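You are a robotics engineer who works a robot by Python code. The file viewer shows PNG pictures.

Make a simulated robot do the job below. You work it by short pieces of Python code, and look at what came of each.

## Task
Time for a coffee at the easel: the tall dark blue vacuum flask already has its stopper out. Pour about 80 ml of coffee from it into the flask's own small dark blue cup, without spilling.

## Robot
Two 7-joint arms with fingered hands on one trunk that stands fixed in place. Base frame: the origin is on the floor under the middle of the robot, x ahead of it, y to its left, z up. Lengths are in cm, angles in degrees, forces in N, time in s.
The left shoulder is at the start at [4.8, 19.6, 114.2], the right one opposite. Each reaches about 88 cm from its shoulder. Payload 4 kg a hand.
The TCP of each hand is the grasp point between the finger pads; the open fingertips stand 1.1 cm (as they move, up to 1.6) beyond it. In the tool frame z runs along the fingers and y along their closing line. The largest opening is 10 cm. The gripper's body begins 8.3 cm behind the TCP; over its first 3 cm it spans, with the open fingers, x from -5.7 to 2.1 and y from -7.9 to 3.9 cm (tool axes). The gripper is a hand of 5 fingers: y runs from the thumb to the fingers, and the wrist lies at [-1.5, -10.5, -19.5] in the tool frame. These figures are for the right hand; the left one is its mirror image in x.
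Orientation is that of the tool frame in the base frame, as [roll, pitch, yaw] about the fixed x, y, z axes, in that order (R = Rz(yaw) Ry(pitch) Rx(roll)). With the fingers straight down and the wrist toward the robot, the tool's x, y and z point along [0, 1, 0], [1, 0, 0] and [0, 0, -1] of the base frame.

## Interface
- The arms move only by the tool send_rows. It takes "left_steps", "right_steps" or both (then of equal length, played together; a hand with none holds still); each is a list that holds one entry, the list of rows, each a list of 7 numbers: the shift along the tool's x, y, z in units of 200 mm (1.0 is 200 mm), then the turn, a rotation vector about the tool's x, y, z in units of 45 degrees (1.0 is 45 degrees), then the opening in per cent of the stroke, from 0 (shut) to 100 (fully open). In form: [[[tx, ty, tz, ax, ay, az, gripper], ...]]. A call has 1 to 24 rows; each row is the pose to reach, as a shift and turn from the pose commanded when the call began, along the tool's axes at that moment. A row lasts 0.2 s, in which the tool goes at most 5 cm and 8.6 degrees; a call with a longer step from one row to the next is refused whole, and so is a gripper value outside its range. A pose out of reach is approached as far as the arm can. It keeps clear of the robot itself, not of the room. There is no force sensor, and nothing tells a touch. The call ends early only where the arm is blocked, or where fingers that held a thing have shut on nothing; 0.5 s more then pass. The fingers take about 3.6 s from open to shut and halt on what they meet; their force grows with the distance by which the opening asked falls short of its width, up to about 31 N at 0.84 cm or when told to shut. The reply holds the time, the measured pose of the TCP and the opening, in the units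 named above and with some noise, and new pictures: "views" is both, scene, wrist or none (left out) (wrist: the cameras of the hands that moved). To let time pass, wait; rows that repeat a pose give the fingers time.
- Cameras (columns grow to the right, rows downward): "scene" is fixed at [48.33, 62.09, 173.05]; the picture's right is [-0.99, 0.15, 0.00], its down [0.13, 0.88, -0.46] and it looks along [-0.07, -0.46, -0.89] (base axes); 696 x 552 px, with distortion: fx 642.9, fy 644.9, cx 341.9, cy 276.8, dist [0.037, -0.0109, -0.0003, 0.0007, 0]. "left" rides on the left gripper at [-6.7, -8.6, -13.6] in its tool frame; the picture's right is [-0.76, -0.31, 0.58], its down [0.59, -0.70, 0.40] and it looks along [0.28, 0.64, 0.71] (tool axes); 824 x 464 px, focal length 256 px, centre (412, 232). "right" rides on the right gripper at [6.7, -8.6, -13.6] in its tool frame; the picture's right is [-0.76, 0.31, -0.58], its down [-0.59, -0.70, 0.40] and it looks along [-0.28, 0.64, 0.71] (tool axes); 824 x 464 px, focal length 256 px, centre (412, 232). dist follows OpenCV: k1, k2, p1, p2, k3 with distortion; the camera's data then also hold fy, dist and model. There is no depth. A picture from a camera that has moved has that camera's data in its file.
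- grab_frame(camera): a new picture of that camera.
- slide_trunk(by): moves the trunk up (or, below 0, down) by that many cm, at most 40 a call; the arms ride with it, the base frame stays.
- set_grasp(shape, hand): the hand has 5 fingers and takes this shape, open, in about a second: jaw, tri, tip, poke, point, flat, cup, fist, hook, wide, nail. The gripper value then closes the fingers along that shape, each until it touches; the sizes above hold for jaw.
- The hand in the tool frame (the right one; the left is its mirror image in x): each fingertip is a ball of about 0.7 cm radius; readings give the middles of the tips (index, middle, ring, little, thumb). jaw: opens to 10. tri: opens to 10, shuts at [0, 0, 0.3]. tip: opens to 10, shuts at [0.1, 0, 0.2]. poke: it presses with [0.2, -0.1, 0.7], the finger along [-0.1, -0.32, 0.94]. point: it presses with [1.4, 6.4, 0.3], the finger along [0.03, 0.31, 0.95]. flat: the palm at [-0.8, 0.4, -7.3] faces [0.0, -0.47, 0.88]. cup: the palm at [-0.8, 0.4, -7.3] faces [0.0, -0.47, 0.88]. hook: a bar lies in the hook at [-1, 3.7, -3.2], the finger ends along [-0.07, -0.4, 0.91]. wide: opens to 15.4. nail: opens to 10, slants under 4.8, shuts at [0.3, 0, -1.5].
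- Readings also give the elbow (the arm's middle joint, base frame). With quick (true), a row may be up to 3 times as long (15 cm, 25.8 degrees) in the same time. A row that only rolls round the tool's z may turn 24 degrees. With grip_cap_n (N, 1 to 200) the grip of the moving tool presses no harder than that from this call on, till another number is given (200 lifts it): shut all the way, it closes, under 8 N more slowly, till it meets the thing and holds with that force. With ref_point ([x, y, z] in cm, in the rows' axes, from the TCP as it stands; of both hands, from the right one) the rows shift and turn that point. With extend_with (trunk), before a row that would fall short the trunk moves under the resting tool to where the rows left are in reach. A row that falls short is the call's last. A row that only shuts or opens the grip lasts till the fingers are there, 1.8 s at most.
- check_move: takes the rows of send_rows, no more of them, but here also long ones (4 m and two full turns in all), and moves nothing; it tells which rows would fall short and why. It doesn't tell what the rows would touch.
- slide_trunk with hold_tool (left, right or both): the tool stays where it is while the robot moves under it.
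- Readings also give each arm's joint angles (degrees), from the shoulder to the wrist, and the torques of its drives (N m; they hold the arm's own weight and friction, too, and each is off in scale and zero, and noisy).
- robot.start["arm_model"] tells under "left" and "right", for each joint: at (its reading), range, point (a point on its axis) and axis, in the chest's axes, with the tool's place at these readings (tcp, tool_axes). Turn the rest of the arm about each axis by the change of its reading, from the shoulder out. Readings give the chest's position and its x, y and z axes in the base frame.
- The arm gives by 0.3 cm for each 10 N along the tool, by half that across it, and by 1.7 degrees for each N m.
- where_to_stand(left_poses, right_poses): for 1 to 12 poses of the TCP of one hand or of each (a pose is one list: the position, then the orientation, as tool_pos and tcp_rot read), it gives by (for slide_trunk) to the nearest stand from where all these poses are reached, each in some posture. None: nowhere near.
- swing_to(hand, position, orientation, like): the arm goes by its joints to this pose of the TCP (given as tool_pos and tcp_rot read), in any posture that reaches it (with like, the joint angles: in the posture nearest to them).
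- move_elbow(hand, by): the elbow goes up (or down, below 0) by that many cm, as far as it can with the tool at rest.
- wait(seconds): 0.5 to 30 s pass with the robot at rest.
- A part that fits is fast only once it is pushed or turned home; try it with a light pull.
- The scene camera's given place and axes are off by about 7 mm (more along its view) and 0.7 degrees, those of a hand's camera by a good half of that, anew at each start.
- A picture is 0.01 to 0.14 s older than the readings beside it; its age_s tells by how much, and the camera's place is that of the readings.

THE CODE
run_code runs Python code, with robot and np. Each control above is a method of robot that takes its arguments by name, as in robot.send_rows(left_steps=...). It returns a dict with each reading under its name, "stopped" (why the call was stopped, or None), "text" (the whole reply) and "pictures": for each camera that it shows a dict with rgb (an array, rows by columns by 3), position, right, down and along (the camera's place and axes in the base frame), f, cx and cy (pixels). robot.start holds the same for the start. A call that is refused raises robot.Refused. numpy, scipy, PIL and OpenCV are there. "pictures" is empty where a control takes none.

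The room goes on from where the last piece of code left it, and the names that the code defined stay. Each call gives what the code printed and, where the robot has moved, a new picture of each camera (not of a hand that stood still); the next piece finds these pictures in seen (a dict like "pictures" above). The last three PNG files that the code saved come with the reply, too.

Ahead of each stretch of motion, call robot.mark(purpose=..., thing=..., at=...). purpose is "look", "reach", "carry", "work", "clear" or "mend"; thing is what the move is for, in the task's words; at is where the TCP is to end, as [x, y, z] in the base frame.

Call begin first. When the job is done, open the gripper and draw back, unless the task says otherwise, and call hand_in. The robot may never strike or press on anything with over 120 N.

Request:
begin()

```text
The code runs in /workdir/runs/start0.
time_s: 0.0
left_tool_pos: [34.04, 52.44, 110.4]
left_tcp_rot: [180.0, 0.0, 90.0]
left_gripper_width: 9.97
left_shape: jaw
left_fingertips: [[-0.63, 5.49, 0.02], [1.06, 5.68, 0.34], [2.74, 5.78, 0.01], [4.29, 5.28, -2.1], [-0.06, -5.83, 0.33]]
left_joint angles: [-4.6, 69.4, 62.0, 111.8, 81.5, -107.3, 3.5]
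left_joint torques: [3.52, 16.09, 5.59, 1.09, 0.04, 0.76, -0.15]
left_elbow: [4.3, 52.79, 104.65]
right_tool_pos: [48.92, 0.71, 113.1]
right_tcp_rot: [-180.0, -0.1, 90.0]
right_gripper_width: 9.99
right_shape: jaw
right_fingertips: [[0.63, 5.47, -0.01], [-1.13, 5.69, 0.37], [-2.8, 5.66, 0.02], [-4.25, 5.34, -2.12], [0.02, -5.84, 0.3]]
right_joint angles: [114.0, 25.1, -78.7, 110.2, -104.5, 98.6, -97.6]
right_joint torques: [16.52, 2.28, 6.24, -2.65, -1.09, -0.03, 0.04]
right_elbow: [35.53, -31.44, 125.24]
trunk travel left (down, up): [-34.1, 40.6]
chest position: [2.79, 0.05, 114.4]
chest axes: [[0.9957, 0.0005, -0.0926], [-0.0005, 1.0, -0.0002], [0.0926, 0.0002, 0.9957]]
at 0 s; pictures: scene, right, left
```

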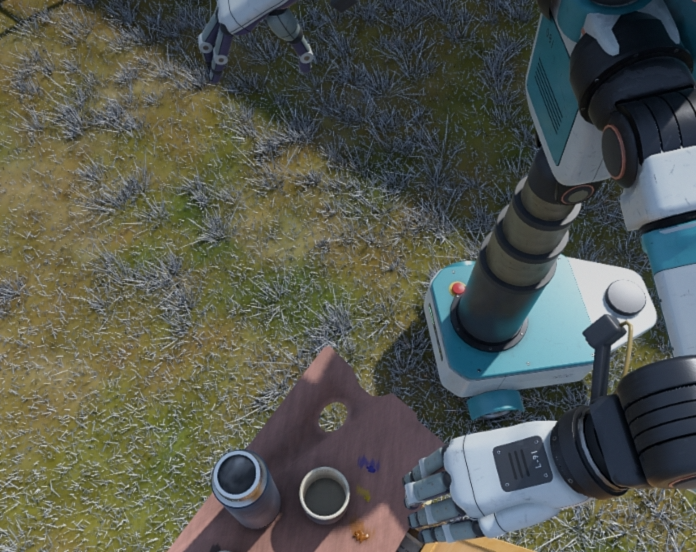

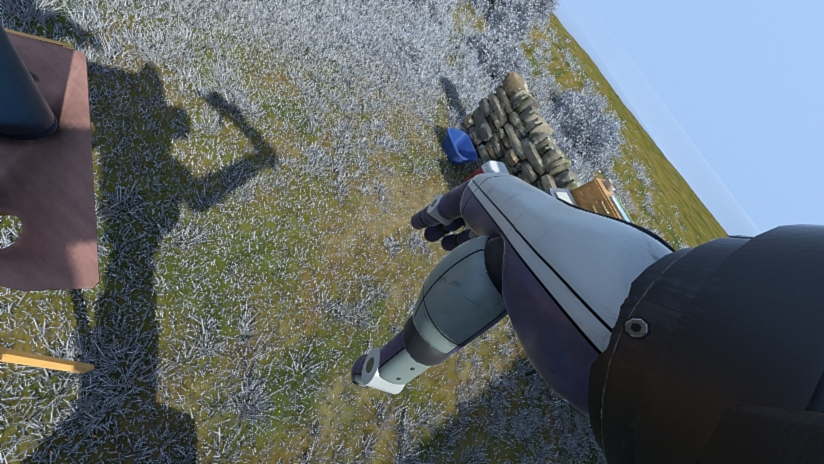

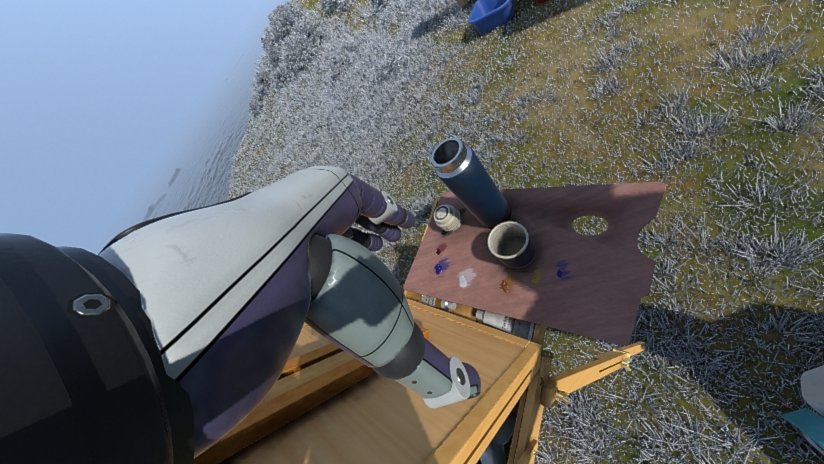

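```python
from PIL import Image
import cv2, json
S=robot.start
print(S.keys())
for k,p in S['pictures'].items():
    print(k,{a:b for a,b in p.items() if a!='rgb'})
print(json.dumps(S['arm_model']))
def crop(p,box,sc,name):
    im=Image.fromarray(p['rgb'] if isinstance(p,dict) else p).crop(box)
    im=im.resize((int(im.width*sc),int(im.height*sc)),Image.BICUBIC); im.save(name)
crop(S['pictures']['scene'],(160,400,420,552),4.5,'a.png')
crop(S['pictures']['left'],(400,120,600,300),5.5,'b.png')
crop(S['pictures']['right'],(0,0,200,300),3.5,'c.png')
```

```text
dict_keys(['stopped', 'text', 'time_s', 'left_tool_pos', 'left_tcp_rot', 'left_gripper_width', 'left_shape', 'left_fingertips', 'left_joint angles', 'left_joint torques', 'left_elbow', 'right_tool_pos', 'right_tcp_rot', 'right_gripper_width', 'right_shape', 'right_fingertips', 'right_joint angles', 'right_joint torques', 'right_elbow', 'trunk travel left (down, up)', 'chest position', 'chest axes', 'pictures', 'arm_model'])
scene {'position': array([ 48.33,  62.09, 173.05]), 'right': array([-0.9887,  0.1497,  0.    ]), 'down': array([ 0.1327,  0.8762, -0.4633]), 'along': array([-0.0694, -0.4581, -0.8862]), 'f': 642.9, 'cx': 341.9, 'cy': 276.8, 'fy': 644.9, 'dist': array([ 0.037 , -0.0109, -0.0003,  0.0007,  0.    ]), 'model': 'radial', 'age_s': 0.094}
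right {'position': array([ 40.42,   7.55, 126.8 ]), 'right': array([ 0.3078, -0.7571,  0.5762]), 'down': array([-0.7037, -0.5888, -0.3977]), 'along': array([ 0.6404, -0.283 , -0.714 ]), 'f': 256.4, 'cx': 412.0, 'cy': 232.0, 'age_s': 0.111}
left {'position': array([ 25.45,  45.64, 124.08]), 'right': array([-0.3067, -0.7575, -0.5763]), 'down': array([-0.7037,  0.5881, -0.3985]), 'along': array([ 0.6408,  0.2834, -0.7135]), 'f': 256.4, 'cx': 412.0, 'cy': 232.0, 'age_s': 0.108}
{"left": {"at": [-4.56, 69.39, 62.05, 111.76, 81.53, -107.26, 3.51], "range": [[-66.0, 170.0], [-23.0, 147.0], [-147.0, 147.0], [2.0, 144.0], [-164.0, 164.0], [-115.0, 115.0], [-172.0, 172.0]], "point": [[1.96, 12.5, 0.03], [1.96, 19.6, 0.03], [1.67, 29.24, -3.58], [2.62, 52.67, -9.62], [8.26, 55.08, -0.99], [19.14, 53.82, 17.56], [22.85, 53.82, 13.49]], "axis": [[0.0, -1.0, -0.0002], [0.9969, 0.0, -0.0791], [0.0279, -0.936, 0.3508], [0.8458, -0.1649, -0.5073], [-0.5051, 0.0583, -0.8611], [-0.0451, -0.9981, -0.0411], [-0.6732, 0.0, 0.7395]], "slides": [false, false, false, false, false, false, false], "tcp": [31.42, 52.32, -0.88], "tool_axes": [[-0.0002, 1.0, -0.0001], [0.9957, 0.0002, 0.0926], [0.0926, -0.0001, -0.9957]]}, "right": {"at": [114.03, 25.09, -78.73, 110.23, -104.47, 98.62, -97.6], "range": [[-66.0, 170.0], [-23.0, 147.0], [-147.0, 147.0], [2.0, 144.0], [-164.0, 164.0], [-115.0, 115.0], [-172.0, 172.0]], "point": [[1.96, -12.54, 0.02], [1.96, -19.64, 0.02], [10.47, -24.0, 3.82], [31.25, -31.49, 13.75], [33.88, -21.83, 17.18], [33.79, -0.72, 21.47], [37.49, -0.72, 17.4]], "axis": [[0.0, -1.0, -0.0002], [0.4075, 0.0001, -0.9132], [0.827, -0.4241, 0.369], [-0.4753, -0.1772, 0.8618], [-0.0045, 0.98, 0.199], [-0.7331, 0.1322, -0.6672], [0.6731, 0.0003, -0.7395]], "slides": [false, false, false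, false, false, false, false], "tcp": [46.07, 0.79, 3.03], "tool_axes": [[-0.0003, 1.0, 0.0002], [0.9957, 0.0003, 0.0925], [0.0925, 0.0002, -0.9957]]}}
at 0 s; pictures: a.png, b.png, c.png
```

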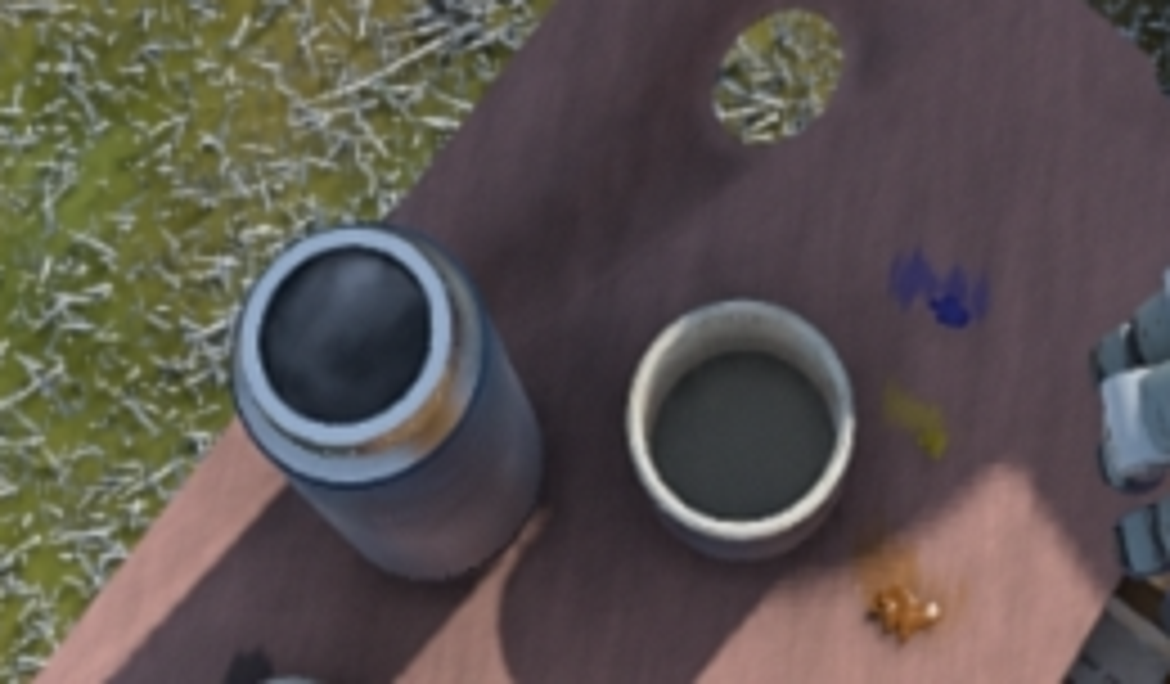

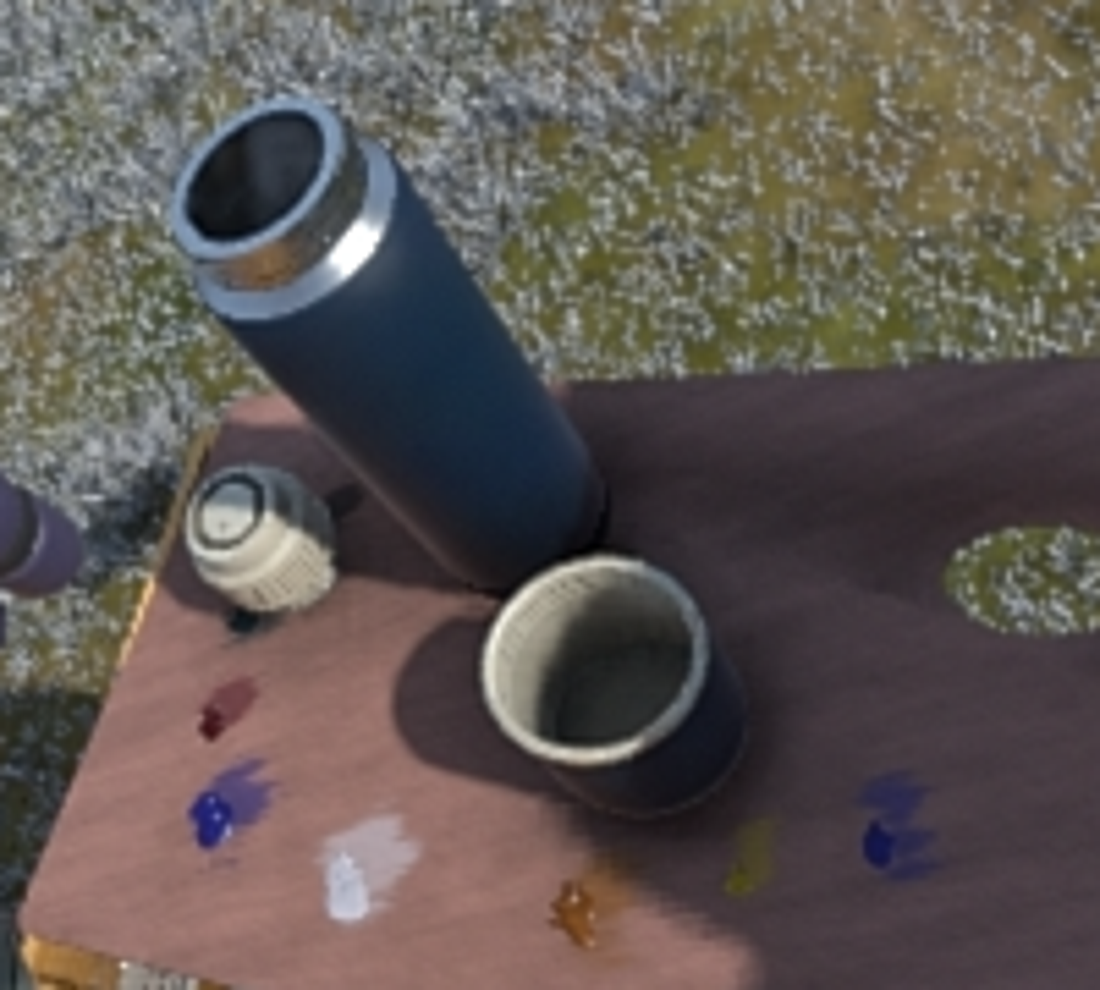

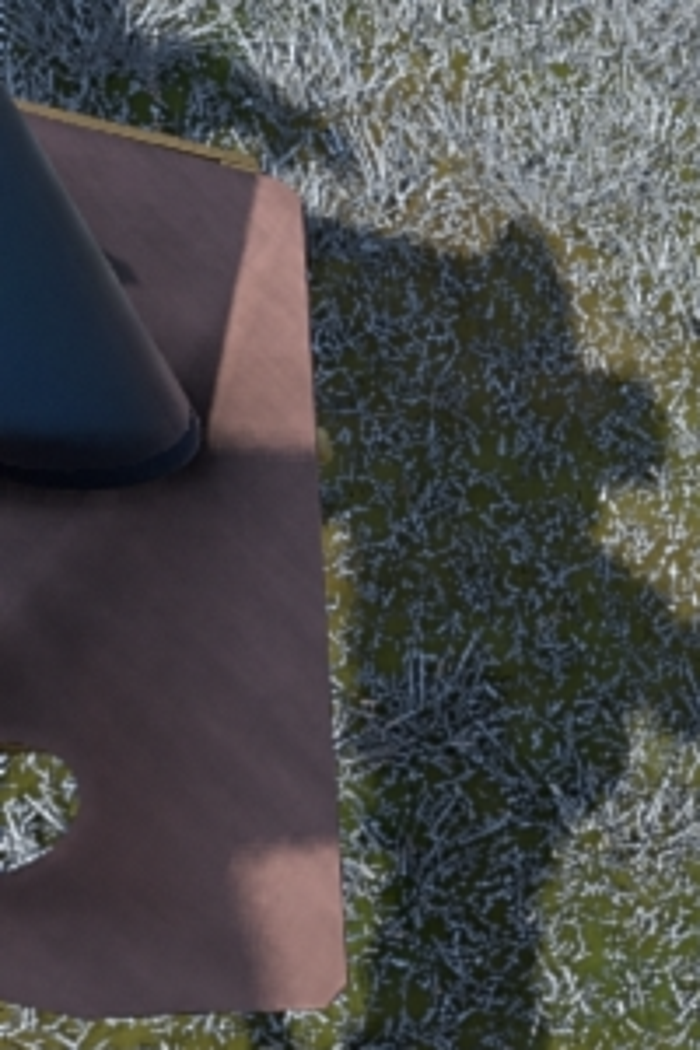

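```python
from scipy.spatial.transform import Rotation as Rot
from scipy.optimize import least_squares
np.set_printoptions(precision=2,suppress=True,linewidth=160)
def camR(p): 
    M=np.array([p['right'],p['down'],p['along']],float)
    u,s,vt=np.linalg.svd(M); return u@vt
def Kof(p): return np.array([[p['f'],0,p['cx']],[0,p.get('fy',p['f']),p['cy']],[0,0,1.]])
def ray(p,uv):
    x=cv2.undistortPoints(np.array(uv,float).reshape(-1,1,2),Kof(p),np.array(p.get('dist',np.zeros(5)),float)).reshape(-1,2)
    d=np.c_[x,np.ones(len(x))]@camR(p); d/=np.linalg.norm(d,axis=1)[:,None]
    return d[0] if np.ndim(uv)==1 else d
def proj(p,X):
    X=np.array(X,float); Xc=(X.reshape(-1,3)-p['position'])@camR(p).T
    uv,_=cv2.projectPoints(Xc,np.zeros(3),np.zeros(3),Kof(p),np.array(p.get('dist',np.zeros(5)),float))
    uv=uv.reshape(-1,2); return uv[0] if X.ndim==1 else uv
def tri(*obs):
    A=np.zeros((3,3));b=np.zeros(3)
    for p,uv in obs:
        d=ray(p,uv);M=np.eye(3)-np.outer(d,d);A+=M;b+=M@p['position']
    X=np.linalg.solve(A,b)
    return X,[np.linalg.norm(np.cross(X-p['position'],ray(p,uv))).round(2) for p,uv in obs]
def onz(p,uv,z):
    d=ray(p,uv); 
    if d.ndim==1: return p['position']+d*(z-p['position'][2])/d[2]
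    return p['position']+d*((z-p['position'][2])/d[:,2])[:,None]
P0=S['pictures'];sc,lc,rc=P0['scene'],P0['left'],P0['right']
A=lambda x,y:(160+x/4.5-.5,400+y/4.5-.5)
B=lambda x,y:(400+x/5.5-.5,120+y/5.5-.5)
C=lambda x,y:(x/3.5-.5,y/3.5-.5)
print('mouth',tri((sc,A(345,335)),(lc,B(257,176))))
print('cup rim',tri((sc,A(741,418)),(lc,B(596,660))))
print('orange',tri((sc,A(903,612)),(lc,B(574,912))))
print('blue',tri((sc,A(952,310)),(lc,B(878,845))))
print('yellow',tri((sc,A(932,442)),(lc,B(740,882))))
print('hole',tri((sc,A(779,76)),(lc,(590,225))))
print('corner',tri((sc,(330,345)),(lc,(666,183)),(rc,C(338,1002))))
def avg(cam,n=8):
    ps=[robot.grab_frame(camera=cam)['pictures'][cam] for i in range(n)]
    q=dict(ps[-1]); q['rgb']=np.mean([p['rgb'].astype(float) for p in ps],0).round().astype(np.uint8)
    for k in ['position','right','down','along']: q[k]=np.mean([p[k] for p in ps],0)
    return q
sc0,lc0,rc0=avg('scene'),avg('left'),avg('right')
crop(sc0,(150,330,560,552),3,'a.png')
crop(lc0,(200,120,700,464),2.6,'b.png')
```

```text
mouth (array([58.2 , 45.87, 97.41]), [np.float64(0.34), np.float64(0.34)])
cup rim (array([48.6 , 46.71, 80.79]), [np.float64(0.29), np.float64(0.29)])
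orange (array([44.33, 52.38, 74.65]), [np.float64(0.15), np.float64(0.15)])
blue (array([41.19, 43.32, 74.2 ]), [np.float64(0.26), np.float64(0.26)])
yellow (array([42.53, 47.35, 73.91]), [np.float64(0.19), np.float64(0.19)])
hole (array([45.71, 34.36, 73.87]), [np.float64(0.48), np.float64(0.48)])
corner (array([44.01, 24.25, 78.07]), [np.float64(0.69), np.float64(0.9), np.float64(0.3)])
at 0 s; pictures: a.png, b.png
```

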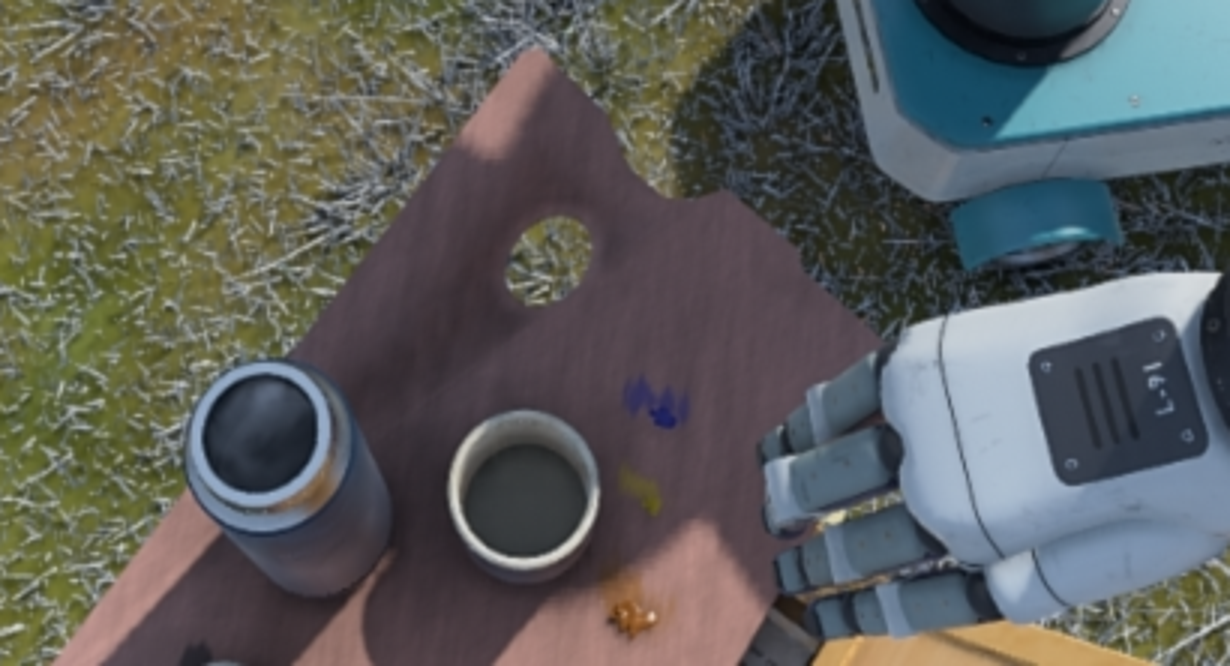

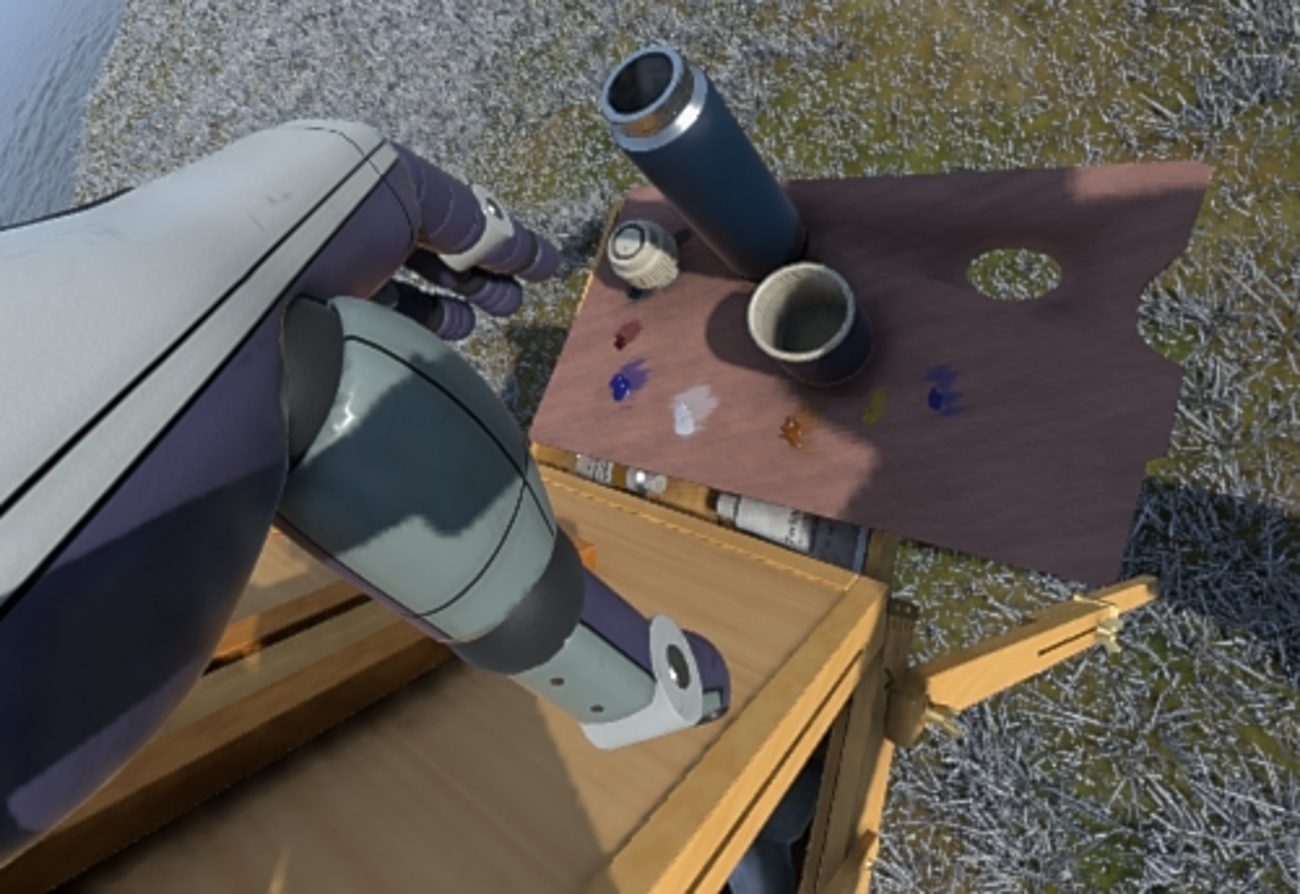

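```python
crop(lc0,(200,270,660,464),3,'a.png')
crop(sc0,(380,480,696,552),4,'b.png')
crop(rc0,(0,0,240,464),2.4,'c.png')
D=lambda x,y:(200+x/2.6-.5,120+y/2.6-.5)
for n,uv in dict(c1=D(1214,162),c2=D(630,188),c3=D(528,440),c4=D(1115,588),stop=D(650,265),lidc=D(886,585),lidf=D(535,465)).items():
    print(n,onz(lc0,uv,74.3))
for n,uv in dict(c1=(330,343),e=(168,551),e2=(396,551),e3=(440,440),lid=(424,543)).items():
    print(n,onz(sc0,uv,74.3))
for n,uv in dict(c1=C(345,1008),c2=C(300,185)).items():
    print(n,onz(rc0,uv,74.3))
```

```text
c1 [45.   21.58 74.3 ]
c2 [75.05 52.79 74.3 ]
c3 [57.11 73.79 74.3 ]
c4 [27.98 42.2  74.3 ]
stop [65.27 55.09 74.3 ]
lidc [33.01 52.51 74.3 ]
lidf [54.44 73.93 74.3 ]
c1 [44.37 22.86 74.3 ]
e [71.35 50.35 74.3 ]
e2 [39.58 55.21 74.3 ]
e3 [30.  41.  74.3]
lid [35.46 54.78 74.3 ]
c1 [44.3  25.56 74.3 ]
c2 [73.68 56.67 74.3 ]
at 0 s; pictures: a.png, b.png, c.png
```

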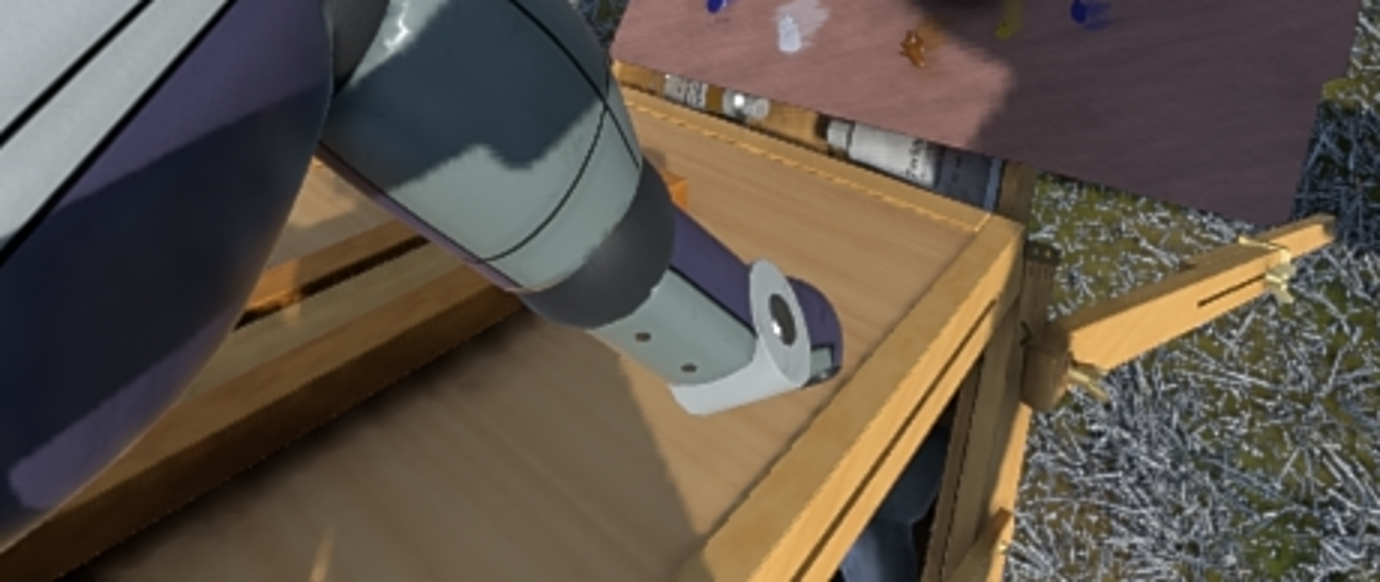

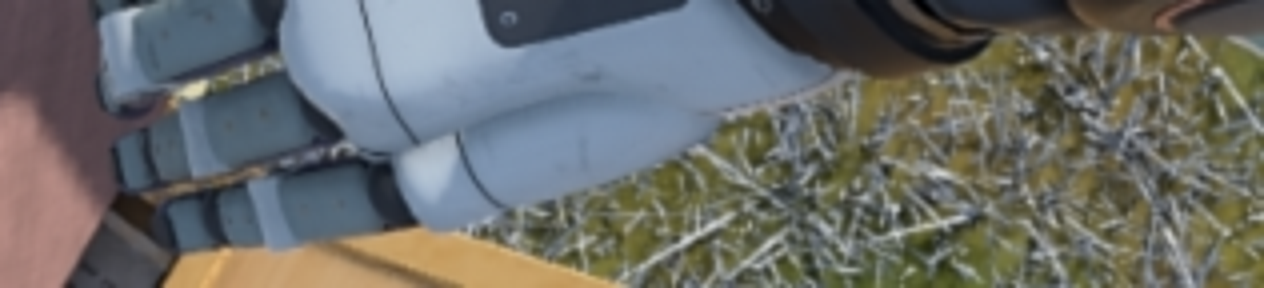

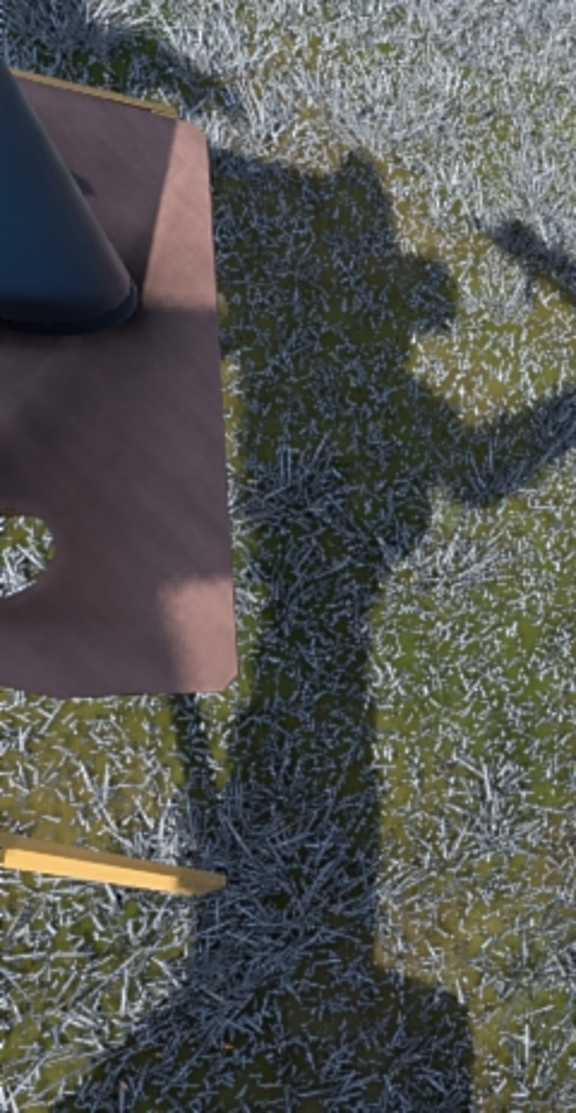

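```python
def ortho(p,z,xr,yr,res):
    xs=np.arange(xr[1],xr[0],-res); ys=np.arange(yr[1],yr[0],-res)
    Y,X=np.meshgrid(ys,xs)
    Pw=np.stack([X,Y,np.full_like(X,z)],-1).reshape(-1,3)
    uv=proj(p,Pw); 
    uv[((Pw-p['position'])@p['along'])<1]=-10
    uv=uv.reshape(X.shape+(2,)).astype(np.float32)
    return cv2.remap(p['rgb'],uv[...,0],uv[...,1],cv2.INTER_CUBIC)
o=[ortho(p,77,(22,80),(18,76),0.1) for p in (sc0,lc0,rc0)]
Image.fromarray(np.hstack(o)).save('a.png')
g=[ortho(p,0,(-20,150),(-100,70),0.3) for p in (sc0,lc0,rc0)]
Image.fromarray(np.hstack(g)).save('b.png')
def pose(r,h): return np.array(r[h+'_tool_pos'],float),Rot.from_euler('xyz',r[h+'_tcp_rot'],degrees=True).as_matrix()
def show(p,box,s,name,pts=(),col=(255,0,0),r=1,gamma=1):
    rgb=p['rgb'] if gamma==1 else (255*(p['rgb']/255.)**gamma).astype(np.uint8)
    im=np.array(Image.fromarray(rgb).crop(box).resize((int((box[2]-box[0])*s),int((box[3]-box[1])*s)),Image.BICUBIC))
    if len(pts):
        for u,v in proj(p,np.array(pts).reshape(-1,3)):
            if abs(u)<5000 and abs(v)<5000: cv2.circle(im,(int(round((u+.5-box[0])*s-.5)),int(round((v+.5-box[1])*s-.5))),r,col,-1)
    if name: Image.fromarray(im).save(name)
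    return im
tips=[]
for h in ('left','right'):
    p,R=pose(S,h); tips+=list(np.array(S[h+'_fingertips'])@R.T+p)
i1=show(sc0,(180,0,330,100),6,None,tips,r=3); i2=show(sc0,(380,452,530,552),6,None,tips,r=3)
Image.fromarray(np.vstack([i1,i2])).save('c.png')
```

```text
at 0 s; pictures: a.png, b.png, c.png
```

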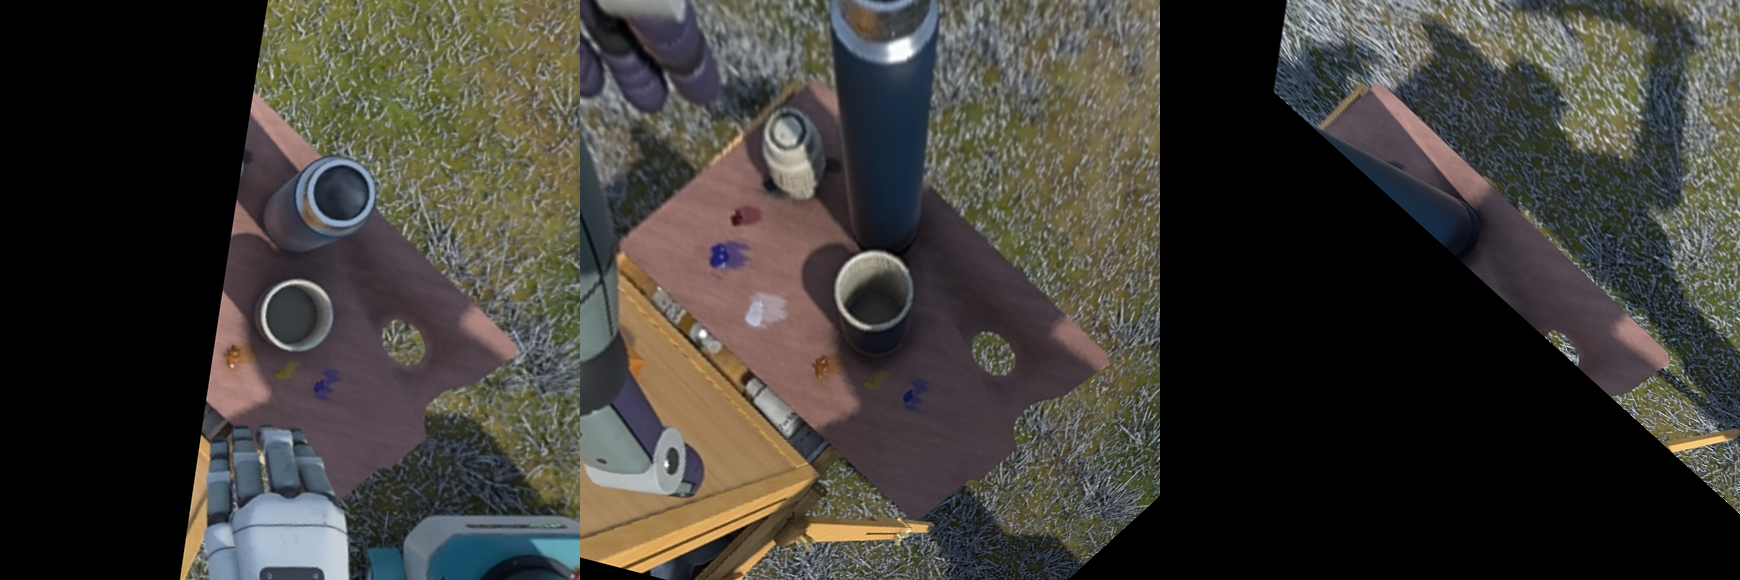

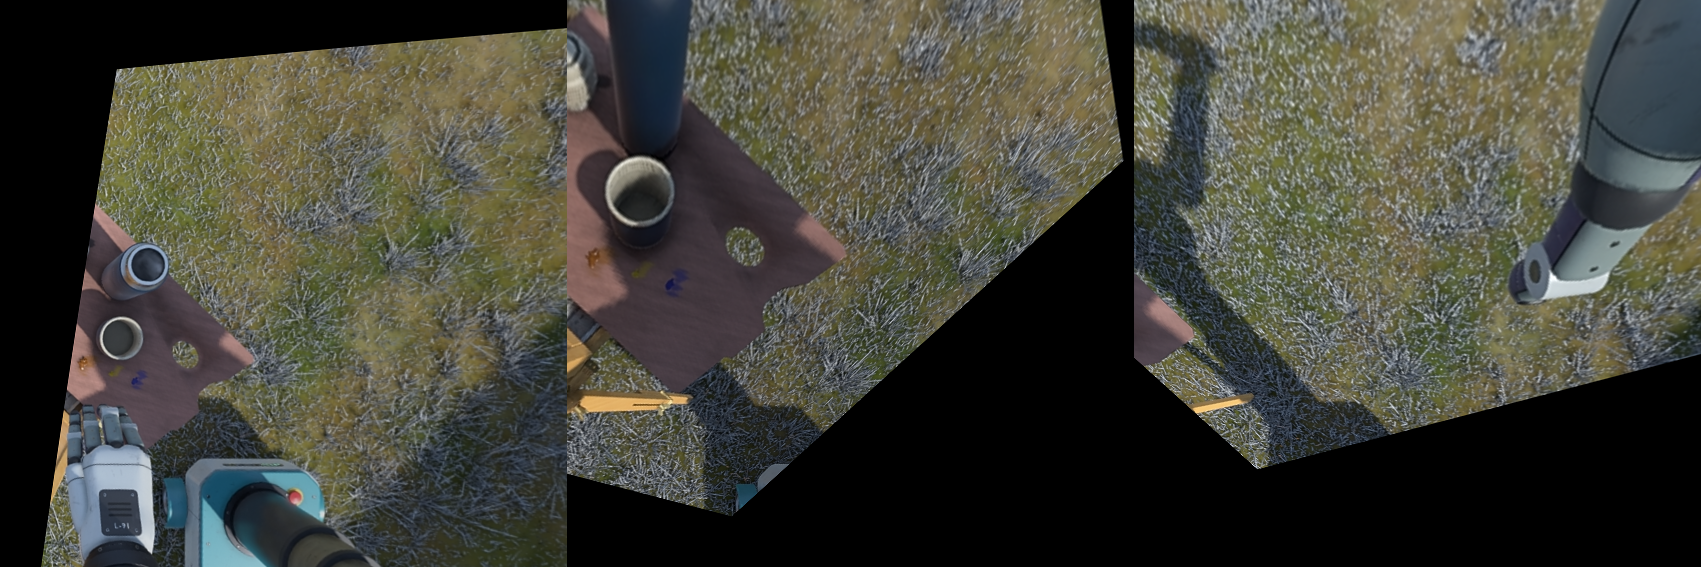

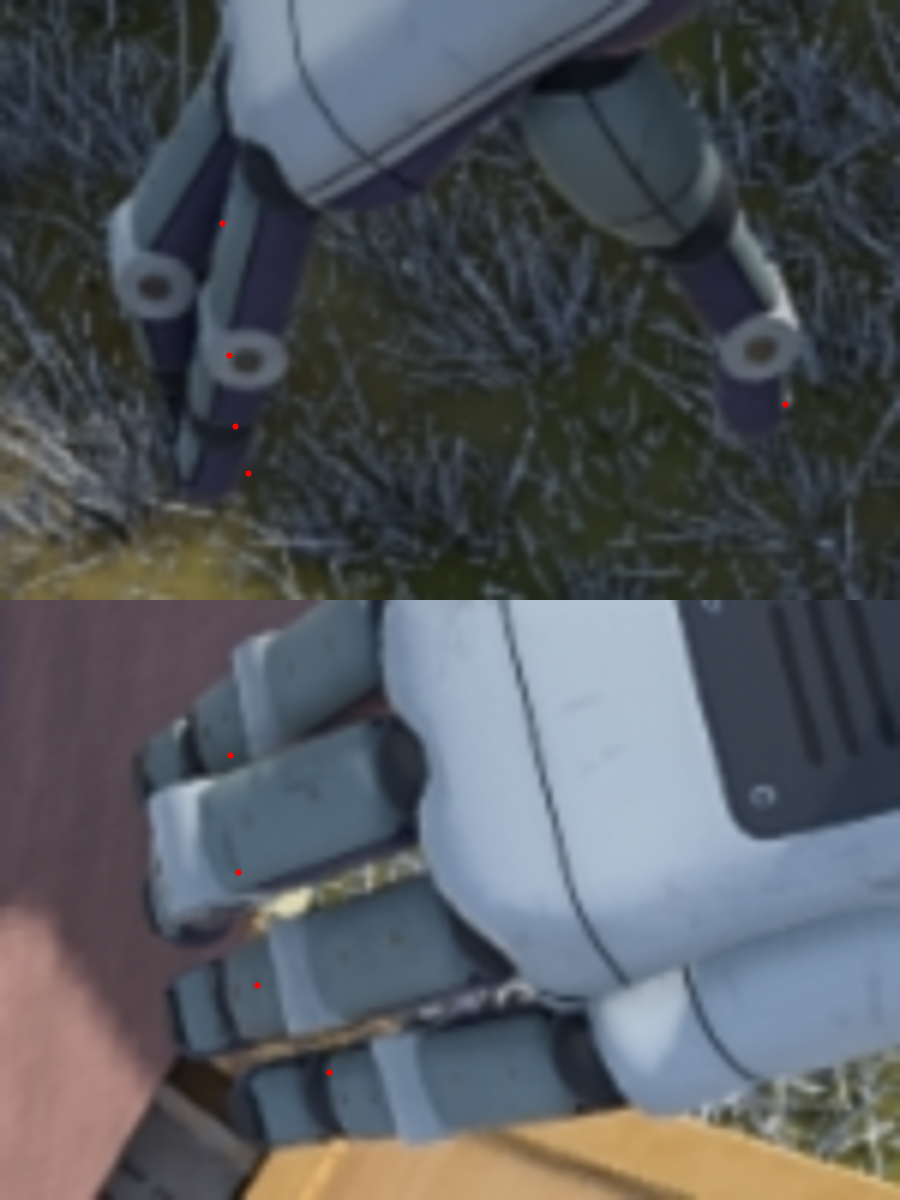

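```python
cams=[sc0,lc0,rc0]
def prep(im,s1=1.5,s2=14):
    f=im.astype(np.float32); f=f[...,2]
    return cv2.GaussianBlur(f,(0,0),s1)-cv2.GaussianBlur(f,(0,0),s2)
xr,yr,res=(-20,150),(-100,70),0.3
zg=1.5
g=[ortho(p,zg,xr,yr,res) for p in cams]; gp=[prep(x,1.0,8) for x in g]
matches=[]
for (i,j) in [(0,1),(0,2),(1,2)]:
    for r in range(50,520,30):
        for c in range(50,520,30):
            w=24;m=20
            if (g[i][r-w:r+w,c-w:c+w].sum(-1)==0).any() or (g[j][r-w-8:r+w+8,c-w-8:c+w+8].sum(-1)==0).any(): continue
            t=gp[i][r-w:r+w,c-w:c+w]; s_=gp[j][r-w-m:r+w+m,c-w-m:c+w+m]
            cc=cv2.matchTemplate(s_,t,cv2.TM_CCOEFF_NORMED)
            _,mx,_,loc=cv2.minMaxLoc(cc)
            if mx>0.42 and 0<loc[0]<2*m and 0<loc[1]<2*m:
                X1=np.array([xr[1]-r*res,yr[1]-c*res,zg]); X2=np.array([xr[1]-(r+loc[1]-m)*res,yr[1]-(c+loc[0]-m)*res,zg])
                matches.append((i,j,X1,X2,mx))
for ij in [(0,1),(0,2),(1,2)]:
    mm=[m for m in matches if m[:2]==ij]; print(ij,len(mm))
    for m in mm[::max(1,len(mm)//15)]: print('  ',m[2][:2],(m[3]-m[2])[:2],round(m[4],2))
```

```text
(0, 1) 71
   [126. -26.] [-3.  -1.2] 0.64
   [126. -62.] [-3.  -1.2] 0.75
   [117.  19.] [-3.3 -1.5] 0.69
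   [117. -17.] [-3.  -1.2] 0.76
   [117. -53.] [-3.  -1.2] 0.76
   [108.  19.] [-3.  -1.5] 0.62
   [108. -17.] [-3.  -1.2] 0.73
   [108. -53.] [-3.  -1.2] 0.65
   [99. 10.] [-3.  -1.5] 0.52
   [ 99. -26.] [-2.7 -1.5] 0.75
   [ 99. -62.] [-2.7 -1.5] 0.74
   [ 90. -17.] [-2.7 -1.5] 0.75
   [ 90. -53.] [-2.7 -1.5] 0.75
   [ 81. -26.] [-2.7 -1.5] 0.7
   [72. -8.] [-2.7 -1.5] 0.45
   [63. 10.] [-2.7 -1.5] 0.46
   [ 63. -26.] [-2.7 -1.5] 0.83
   [45. -8.] [-2.4 -1.8] 0.58
(0, 2) 87
   [126. -26.] [-2.1  1.2] 0.53
   [117.  19.] [-2.4  0.3] 0.7
   [117. -26.] [-1.8  0.9] 0.66
   [108.  28.] [-2.4  0. ] 0.65
   [108. -17.] [-2.1  0.6] 0.68
   [99. 28.] [-2.4  0. ] 0.76
   [ 99. -17.] [-1.8  0.6] 0.7
   [90. 28.] [-2.4 -0.3] 0.7
   [ 90. -17.] [-1.5  0.6] 0.64
   [81. 19.] [-2.1 -0.3] 0.54
   [ 81. -26.] [-1.5  0.3] 0.58
   [72.  1.] [-1.8  0. ] 0.68
   [ 72. -44.] [-1.2  0.6] 0.53
   [ 63. -26.] [-1.2  0.3] 0.7
   [ 54. -17.] [-1.2  0. ] 0.72
   [ 54. -62.] [-0.6  0.3] 0.65
   [ 45. -26.] [-0.9 -0.3] 0.72
   [36. -8.] [-1.2 -0.3] 0.63
(1, 2) 88
   [135.  28.] [0.3 1.8] 0.43
   [135. -17.] [0.9 2.4] 0.51
   [135. -62.] [1.2 2.7] 0.6
   [126.  -8.] [0.9 2.1] 0.5
   [126. -53.] [1.2 2.4] 0.6
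   [117.   1.] [0.6 2.1] 0.58
   [117. -44.] [1.2 2.4] 0.64
   [108.   1.] [0.9 1.8] 0.56
   [108. -44.] [1.2 2.7] 0.58
   [99. -8.] [0.9 1.8] 0.66
   [ 99. -53.] [1.5 2.4] 0.55
   [ 90. -44.] [1.5 2.1] 0.66
   [ 81. -44.] [1.5 2.1] 0.63
   [ 72. -44.] [1.5 2.1] 0.67
   [ 63. -35.] [1.5 1.8] 0.7
   [ 54. -26.] [1.5 1.8] 0.67
   [ 45. -17.] [1.5 1.5] 0.7
   [36. -8.] [1.2 1.5] 0.64
at 0 s; pictures: none, as the robot has not moved
```

```python
show(sc0,(200,435,360,540),9,'a.png',gamma=0.7)
show(lc0,(420,128,550,278),8,'b.png',gamma=0.7)
i1=show(rc0,(0,20,110,150),7,None,gamma=0.7); i2=show(rc0,(0,180,110,310),7,None,gamma=0.7)
Image.fromarray(np.hstack([i1,i2])).save('c.png')
```

```text
at 0 s; pictures: a.png, b.png, c.png
```

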